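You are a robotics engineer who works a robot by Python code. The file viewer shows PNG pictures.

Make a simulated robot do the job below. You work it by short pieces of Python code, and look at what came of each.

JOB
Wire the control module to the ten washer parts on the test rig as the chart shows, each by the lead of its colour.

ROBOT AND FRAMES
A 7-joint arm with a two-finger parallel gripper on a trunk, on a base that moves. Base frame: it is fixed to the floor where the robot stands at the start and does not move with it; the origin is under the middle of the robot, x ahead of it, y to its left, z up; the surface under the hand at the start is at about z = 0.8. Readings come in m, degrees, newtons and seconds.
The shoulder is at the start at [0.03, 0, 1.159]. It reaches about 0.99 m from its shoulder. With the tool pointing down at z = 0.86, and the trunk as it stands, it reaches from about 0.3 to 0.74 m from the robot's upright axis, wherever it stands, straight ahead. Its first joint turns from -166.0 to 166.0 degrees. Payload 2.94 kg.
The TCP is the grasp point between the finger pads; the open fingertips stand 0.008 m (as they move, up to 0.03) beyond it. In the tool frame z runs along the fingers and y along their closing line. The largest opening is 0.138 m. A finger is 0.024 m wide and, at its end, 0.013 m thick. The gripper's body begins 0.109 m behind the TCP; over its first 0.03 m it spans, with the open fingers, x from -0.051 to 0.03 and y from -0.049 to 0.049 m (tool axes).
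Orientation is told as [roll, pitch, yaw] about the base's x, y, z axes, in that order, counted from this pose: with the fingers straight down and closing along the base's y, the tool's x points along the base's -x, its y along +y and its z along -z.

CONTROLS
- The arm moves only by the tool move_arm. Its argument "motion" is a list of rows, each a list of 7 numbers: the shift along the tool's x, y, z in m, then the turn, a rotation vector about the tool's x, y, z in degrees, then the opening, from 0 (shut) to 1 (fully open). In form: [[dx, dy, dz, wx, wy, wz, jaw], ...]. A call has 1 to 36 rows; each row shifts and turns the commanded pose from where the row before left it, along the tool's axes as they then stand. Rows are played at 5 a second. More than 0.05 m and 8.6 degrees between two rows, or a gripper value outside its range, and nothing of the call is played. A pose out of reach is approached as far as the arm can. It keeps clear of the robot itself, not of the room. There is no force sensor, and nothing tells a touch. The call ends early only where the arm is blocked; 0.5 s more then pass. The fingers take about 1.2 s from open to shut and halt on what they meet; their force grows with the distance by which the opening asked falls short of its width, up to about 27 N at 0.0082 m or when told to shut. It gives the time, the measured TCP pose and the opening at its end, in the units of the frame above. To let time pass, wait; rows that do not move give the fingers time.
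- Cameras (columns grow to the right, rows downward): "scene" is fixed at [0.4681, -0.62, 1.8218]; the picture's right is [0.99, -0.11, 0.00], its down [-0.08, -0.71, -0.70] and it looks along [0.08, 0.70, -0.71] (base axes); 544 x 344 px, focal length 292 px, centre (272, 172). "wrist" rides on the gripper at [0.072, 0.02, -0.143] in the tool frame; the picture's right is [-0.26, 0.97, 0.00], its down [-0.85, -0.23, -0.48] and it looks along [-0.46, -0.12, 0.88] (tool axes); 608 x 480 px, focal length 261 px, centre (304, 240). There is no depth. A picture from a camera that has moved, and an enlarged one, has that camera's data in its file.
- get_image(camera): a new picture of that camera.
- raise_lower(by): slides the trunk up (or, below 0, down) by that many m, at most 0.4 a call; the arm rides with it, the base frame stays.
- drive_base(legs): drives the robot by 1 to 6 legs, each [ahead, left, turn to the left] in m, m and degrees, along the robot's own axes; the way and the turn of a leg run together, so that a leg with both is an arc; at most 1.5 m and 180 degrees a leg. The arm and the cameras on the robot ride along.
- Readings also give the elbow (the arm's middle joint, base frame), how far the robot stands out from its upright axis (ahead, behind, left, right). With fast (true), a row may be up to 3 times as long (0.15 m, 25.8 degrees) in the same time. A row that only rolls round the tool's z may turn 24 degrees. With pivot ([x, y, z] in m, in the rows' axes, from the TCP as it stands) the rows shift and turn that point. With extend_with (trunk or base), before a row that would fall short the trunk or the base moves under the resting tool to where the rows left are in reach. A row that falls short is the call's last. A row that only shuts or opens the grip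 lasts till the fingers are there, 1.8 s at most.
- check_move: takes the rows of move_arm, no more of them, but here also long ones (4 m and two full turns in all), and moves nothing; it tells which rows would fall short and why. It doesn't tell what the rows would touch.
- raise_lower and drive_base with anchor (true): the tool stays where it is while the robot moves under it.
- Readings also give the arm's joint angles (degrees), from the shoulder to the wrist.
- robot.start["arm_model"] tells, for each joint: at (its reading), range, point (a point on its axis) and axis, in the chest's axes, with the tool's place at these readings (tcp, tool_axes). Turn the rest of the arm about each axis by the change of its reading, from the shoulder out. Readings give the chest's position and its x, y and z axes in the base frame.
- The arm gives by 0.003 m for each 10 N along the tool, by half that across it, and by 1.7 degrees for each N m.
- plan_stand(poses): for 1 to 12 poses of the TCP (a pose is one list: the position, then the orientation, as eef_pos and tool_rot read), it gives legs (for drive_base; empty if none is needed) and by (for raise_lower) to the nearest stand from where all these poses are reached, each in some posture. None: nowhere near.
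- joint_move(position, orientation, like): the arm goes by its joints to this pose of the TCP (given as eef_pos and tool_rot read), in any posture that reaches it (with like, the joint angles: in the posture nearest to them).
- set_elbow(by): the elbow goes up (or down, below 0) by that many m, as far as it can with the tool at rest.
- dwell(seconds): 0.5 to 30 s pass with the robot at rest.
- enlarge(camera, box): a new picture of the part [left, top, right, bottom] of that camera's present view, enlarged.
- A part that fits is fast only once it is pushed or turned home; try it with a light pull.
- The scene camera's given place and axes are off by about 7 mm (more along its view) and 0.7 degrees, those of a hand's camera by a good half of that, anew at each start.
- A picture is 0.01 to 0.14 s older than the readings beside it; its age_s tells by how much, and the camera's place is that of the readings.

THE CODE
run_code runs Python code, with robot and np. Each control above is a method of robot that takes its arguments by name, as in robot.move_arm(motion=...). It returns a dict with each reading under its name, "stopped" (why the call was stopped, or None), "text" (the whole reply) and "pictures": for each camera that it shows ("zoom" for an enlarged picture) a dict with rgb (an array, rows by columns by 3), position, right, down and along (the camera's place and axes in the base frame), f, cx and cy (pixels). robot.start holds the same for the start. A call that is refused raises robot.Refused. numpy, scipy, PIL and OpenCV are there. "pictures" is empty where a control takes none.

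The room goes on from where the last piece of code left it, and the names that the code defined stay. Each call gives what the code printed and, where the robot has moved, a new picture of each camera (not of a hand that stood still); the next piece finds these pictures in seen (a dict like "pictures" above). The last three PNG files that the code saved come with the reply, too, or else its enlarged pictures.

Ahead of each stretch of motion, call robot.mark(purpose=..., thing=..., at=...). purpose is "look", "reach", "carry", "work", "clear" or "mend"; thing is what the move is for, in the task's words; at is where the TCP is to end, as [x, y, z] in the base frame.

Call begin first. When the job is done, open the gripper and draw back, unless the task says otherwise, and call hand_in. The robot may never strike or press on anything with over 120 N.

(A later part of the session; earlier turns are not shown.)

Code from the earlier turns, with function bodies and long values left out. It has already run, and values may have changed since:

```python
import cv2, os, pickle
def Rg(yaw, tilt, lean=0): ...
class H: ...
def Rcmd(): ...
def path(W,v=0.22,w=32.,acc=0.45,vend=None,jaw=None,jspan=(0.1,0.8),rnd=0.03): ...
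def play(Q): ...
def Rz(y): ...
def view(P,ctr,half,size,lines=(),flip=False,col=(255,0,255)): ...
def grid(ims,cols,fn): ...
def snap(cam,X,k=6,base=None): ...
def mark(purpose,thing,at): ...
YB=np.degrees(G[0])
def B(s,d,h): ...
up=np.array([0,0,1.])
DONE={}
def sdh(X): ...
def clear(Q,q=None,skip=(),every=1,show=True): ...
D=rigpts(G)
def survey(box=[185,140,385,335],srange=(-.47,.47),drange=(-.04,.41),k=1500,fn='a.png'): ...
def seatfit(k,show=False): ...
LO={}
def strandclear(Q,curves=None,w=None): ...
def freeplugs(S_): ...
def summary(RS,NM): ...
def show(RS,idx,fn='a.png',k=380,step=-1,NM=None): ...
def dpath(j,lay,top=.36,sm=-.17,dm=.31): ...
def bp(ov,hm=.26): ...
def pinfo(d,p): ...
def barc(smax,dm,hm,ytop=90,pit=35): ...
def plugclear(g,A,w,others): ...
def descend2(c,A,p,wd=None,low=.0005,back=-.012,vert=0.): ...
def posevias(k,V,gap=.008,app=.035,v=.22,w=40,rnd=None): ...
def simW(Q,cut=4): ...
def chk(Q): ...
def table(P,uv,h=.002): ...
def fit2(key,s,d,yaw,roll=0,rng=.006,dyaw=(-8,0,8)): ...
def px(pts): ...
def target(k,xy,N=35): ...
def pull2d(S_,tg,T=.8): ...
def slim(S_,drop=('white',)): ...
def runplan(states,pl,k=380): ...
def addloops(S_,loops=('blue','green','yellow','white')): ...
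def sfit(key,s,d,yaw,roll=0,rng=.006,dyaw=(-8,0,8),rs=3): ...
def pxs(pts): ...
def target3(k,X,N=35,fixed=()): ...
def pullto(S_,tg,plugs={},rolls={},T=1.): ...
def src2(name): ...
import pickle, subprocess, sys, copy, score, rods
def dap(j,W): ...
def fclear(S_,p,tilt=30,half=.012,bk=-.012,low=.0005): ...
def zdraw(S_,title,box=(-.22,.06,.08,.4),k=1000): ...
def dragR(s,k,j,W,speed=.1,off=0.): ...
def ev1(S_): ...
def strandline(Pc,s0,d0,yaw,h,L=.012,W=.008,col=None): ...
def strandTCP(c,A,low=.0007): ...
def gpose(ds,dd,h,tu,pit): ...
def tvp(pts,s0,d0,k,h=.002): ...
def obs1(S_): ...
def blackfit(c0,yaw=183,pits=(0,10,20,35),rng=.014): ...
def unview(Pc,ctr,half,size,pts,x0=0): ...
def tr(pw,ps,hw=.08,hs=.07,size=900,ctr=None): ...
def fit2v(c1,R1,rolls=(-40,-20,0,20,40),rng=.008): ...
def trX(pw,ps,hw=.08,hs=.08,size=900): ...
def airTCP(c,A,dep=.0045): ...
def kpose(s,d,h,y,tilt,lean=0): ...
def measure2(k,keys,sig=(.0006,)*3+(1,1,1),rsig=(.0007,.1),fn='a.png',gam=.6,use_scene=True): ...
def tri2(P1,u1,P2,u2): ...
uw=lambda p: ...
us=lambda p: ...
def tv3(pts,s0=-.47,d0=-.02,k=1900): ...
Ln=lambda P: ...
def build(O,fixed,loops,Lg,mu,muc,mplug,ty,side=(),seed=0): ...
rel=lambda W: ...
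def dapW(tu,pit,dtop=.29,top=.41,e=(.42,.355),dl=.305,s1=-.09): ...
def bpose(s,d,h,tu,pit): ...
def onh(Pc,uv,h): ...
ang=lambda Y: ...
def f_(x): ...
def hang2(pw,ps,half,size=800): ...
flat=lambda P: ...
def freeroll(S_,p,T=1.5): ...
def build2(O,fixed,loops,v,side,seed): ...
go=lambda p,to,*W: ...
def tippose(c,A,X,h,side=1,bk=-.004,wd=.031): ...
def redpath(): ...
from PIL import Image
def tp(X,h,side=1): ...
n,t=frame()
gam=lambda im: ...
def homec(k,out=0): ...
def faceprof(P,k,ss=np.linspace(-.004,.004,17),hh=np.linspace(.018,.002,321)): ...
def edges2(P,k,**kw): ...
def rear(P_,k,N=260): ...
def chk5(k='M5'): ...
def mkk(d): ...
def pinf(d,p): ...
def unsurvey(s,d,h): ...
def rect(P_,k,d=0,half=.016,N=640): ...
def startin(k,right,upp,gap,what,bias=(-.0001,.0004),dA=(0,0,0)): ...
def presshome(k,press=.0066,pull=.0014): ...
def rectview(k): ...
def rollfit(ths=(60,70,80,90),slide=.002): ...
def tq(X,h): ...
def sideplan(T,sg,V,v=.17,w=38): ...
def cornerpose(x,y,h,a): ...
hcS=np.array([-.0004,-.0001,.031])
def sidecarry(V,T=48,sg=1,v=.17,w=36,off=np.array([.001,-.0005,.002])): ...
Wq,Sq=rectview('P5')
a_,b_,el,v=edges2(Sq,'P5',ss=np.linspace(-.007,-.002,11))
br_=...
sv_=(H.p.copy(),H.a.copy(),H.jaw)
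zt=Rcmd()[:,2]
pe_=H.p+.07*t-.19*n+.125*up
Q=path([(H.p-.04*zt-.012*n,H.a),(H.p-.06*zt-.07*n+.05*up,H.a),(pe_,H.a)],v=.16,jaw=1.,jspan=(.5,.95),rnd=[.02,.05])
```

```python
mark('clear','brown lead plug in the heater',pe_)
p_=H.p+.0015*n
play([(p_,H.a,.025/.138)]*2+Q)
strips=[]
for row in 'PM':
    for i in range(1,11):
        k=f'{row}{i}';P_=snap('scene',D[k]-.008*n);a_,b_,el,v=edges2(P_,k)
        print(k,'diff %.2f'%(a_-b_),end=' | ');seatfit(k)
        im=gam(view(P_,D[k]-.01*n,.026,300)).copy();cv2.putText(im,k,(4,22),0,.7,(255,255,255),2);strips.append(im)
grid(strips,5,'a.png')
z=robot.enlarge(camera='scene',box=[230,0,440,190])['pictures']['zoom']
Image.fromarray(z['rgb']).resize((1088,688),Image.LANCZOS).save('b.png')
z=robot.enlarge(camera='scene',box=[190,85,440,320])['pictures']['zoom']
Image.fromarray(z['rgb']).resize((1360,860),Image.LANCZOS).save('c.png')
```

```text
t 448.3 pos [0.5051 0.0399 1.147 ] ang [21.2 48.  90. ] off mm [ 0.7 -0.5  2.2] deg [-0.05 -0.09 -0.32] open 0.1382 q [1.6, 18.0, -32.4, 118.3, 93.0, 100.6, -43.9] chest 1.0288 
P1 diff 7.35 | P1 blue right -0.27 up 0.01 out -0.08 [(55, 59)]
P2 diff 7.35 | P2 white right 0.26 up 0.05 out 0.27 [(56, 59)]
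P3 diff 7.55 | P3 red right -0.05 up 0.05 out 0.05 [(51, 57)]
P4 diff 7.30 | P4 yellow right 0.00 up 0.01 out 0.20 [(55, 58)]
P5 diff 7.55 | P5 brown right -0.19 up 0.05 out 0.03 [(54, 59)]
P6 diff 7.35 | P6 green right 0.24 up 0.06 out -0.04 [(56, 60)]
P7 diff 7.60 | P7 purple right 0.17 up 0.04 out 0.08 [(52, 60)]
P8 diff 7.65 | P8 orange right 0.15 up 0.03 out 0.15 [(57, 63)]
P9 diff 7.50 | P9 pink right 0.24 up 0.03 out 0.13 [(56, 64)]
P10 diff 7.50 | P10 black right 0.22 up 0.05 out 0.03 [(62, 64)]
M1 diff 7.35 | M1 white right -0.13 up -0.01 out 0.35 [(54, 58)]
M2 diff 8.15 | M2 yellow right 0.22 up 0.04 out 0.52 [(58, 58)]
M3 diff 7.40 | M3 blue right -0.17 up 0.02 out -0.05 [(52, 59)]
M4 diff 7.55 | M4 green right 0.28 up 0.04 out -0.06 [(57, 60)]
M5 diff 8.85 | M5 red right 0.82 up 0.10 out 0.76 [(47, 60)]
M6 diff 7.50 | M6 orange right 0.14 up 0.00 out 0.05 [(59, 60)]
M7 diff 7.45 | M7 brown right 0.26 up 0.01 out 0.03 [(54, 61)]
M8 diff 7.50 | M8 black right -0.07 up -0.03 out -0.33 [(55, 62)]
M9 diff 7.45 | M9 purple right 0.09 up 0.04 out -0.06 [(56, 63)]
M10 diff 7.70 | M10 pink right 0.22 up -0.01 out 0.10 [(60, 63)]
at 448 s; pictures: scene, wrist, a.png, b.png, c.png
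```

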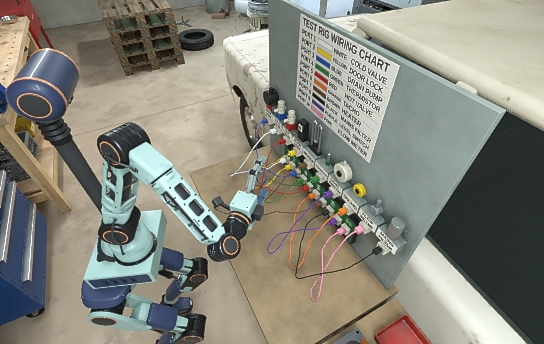

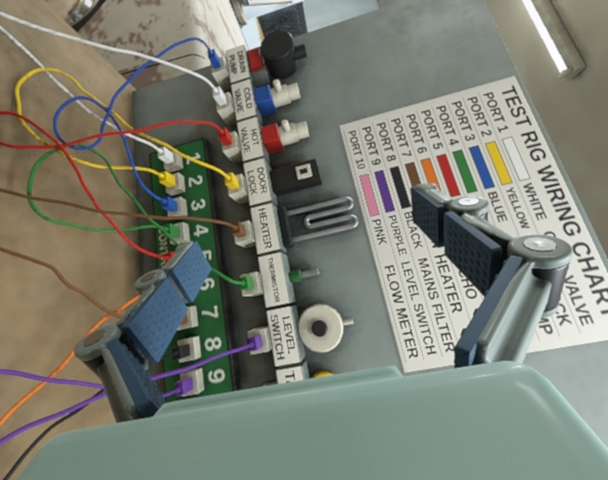

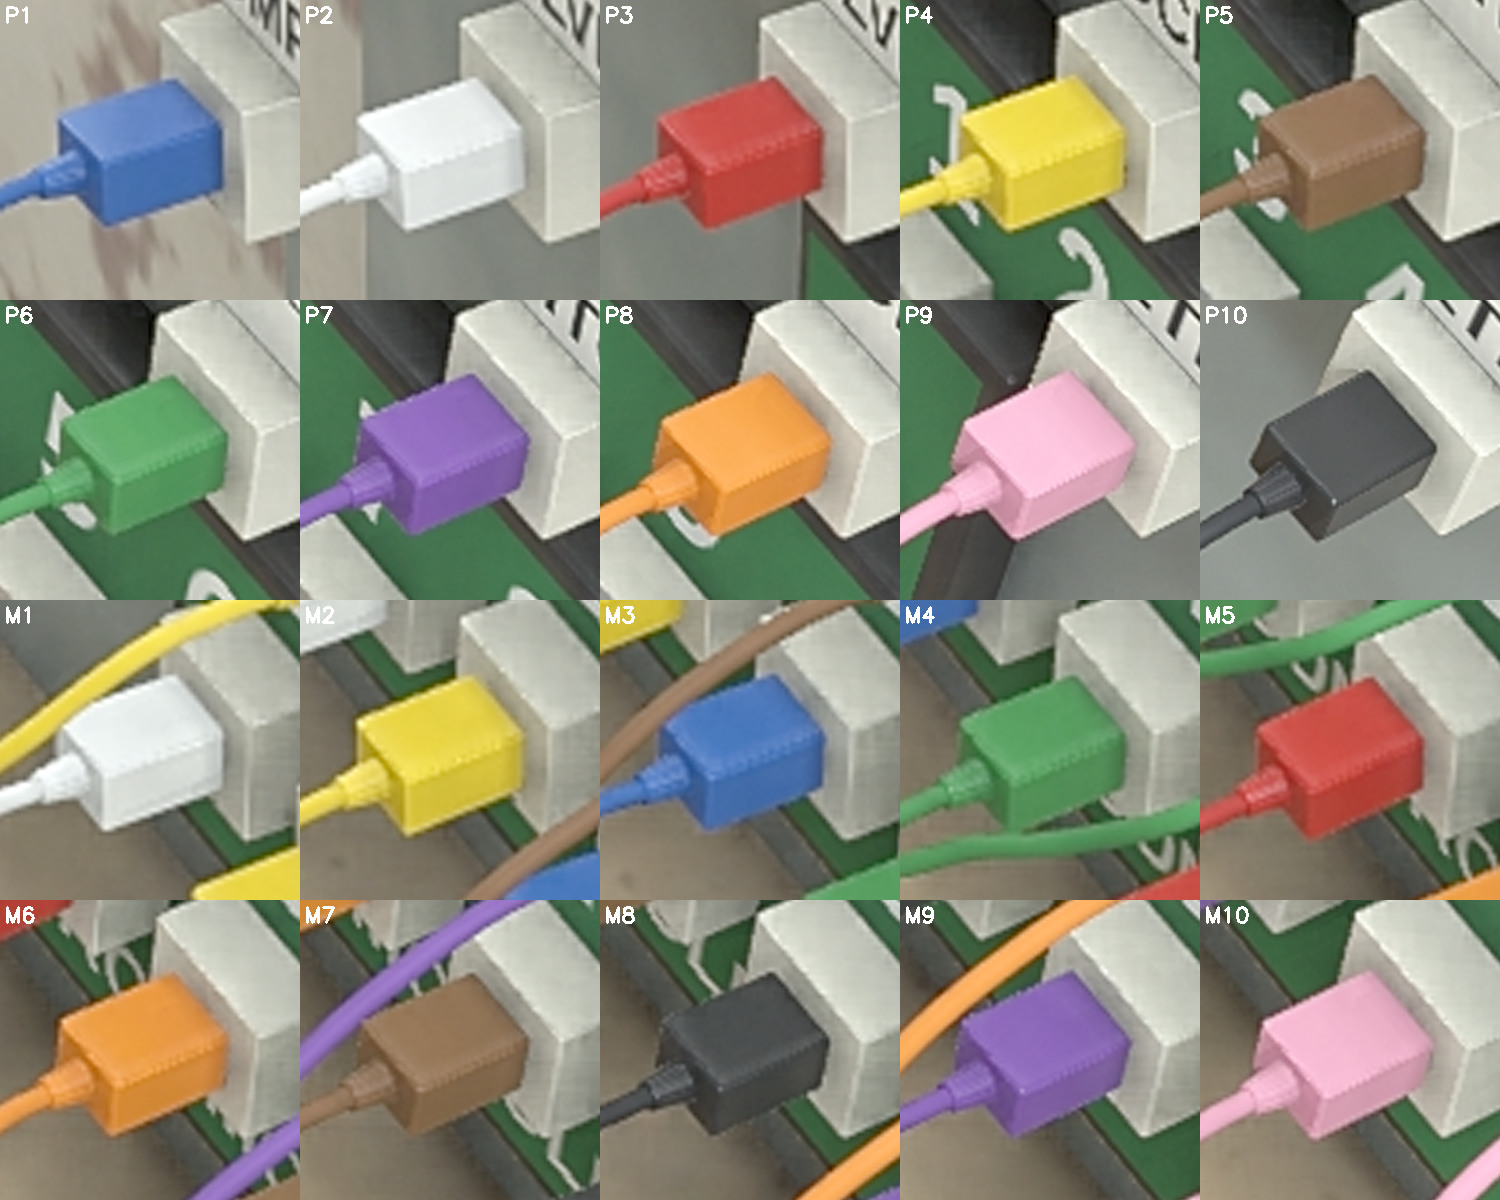

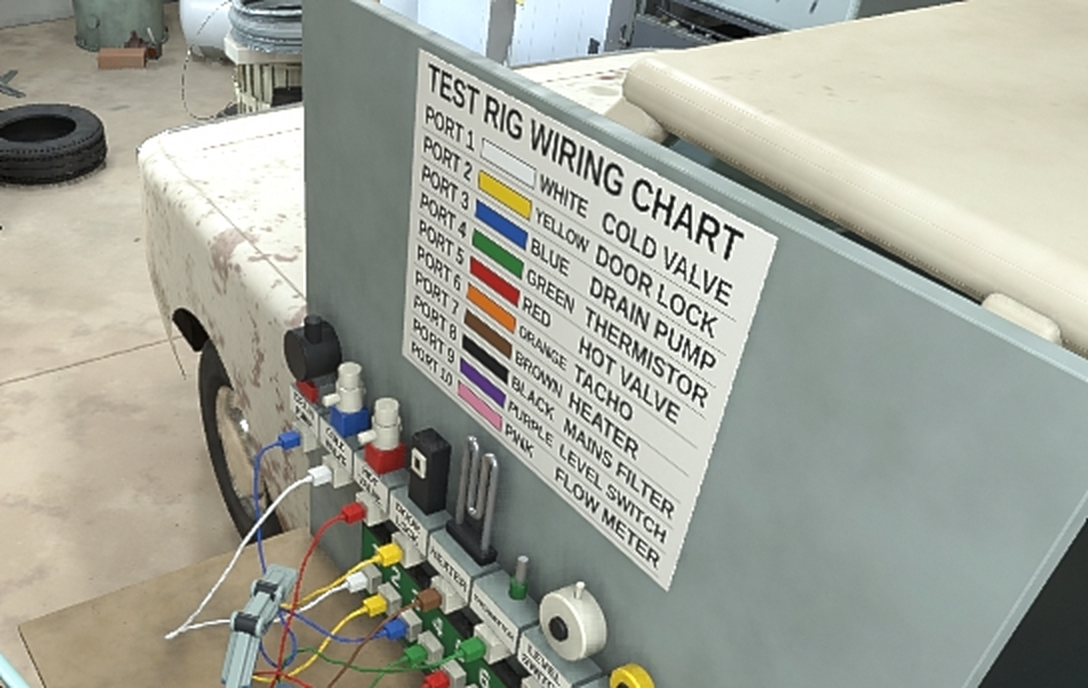

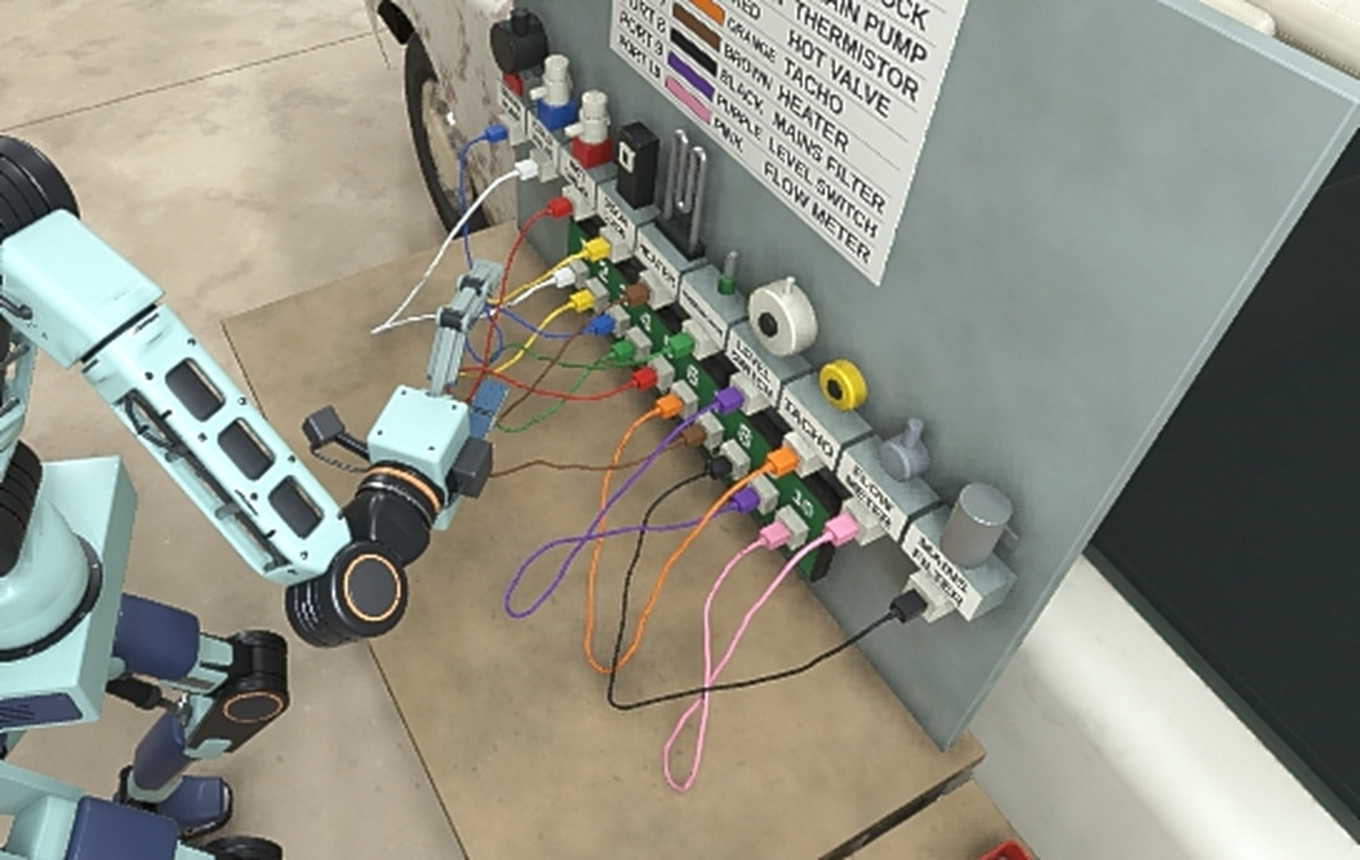

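Request:
hand_in()

```text
Handed in.
```

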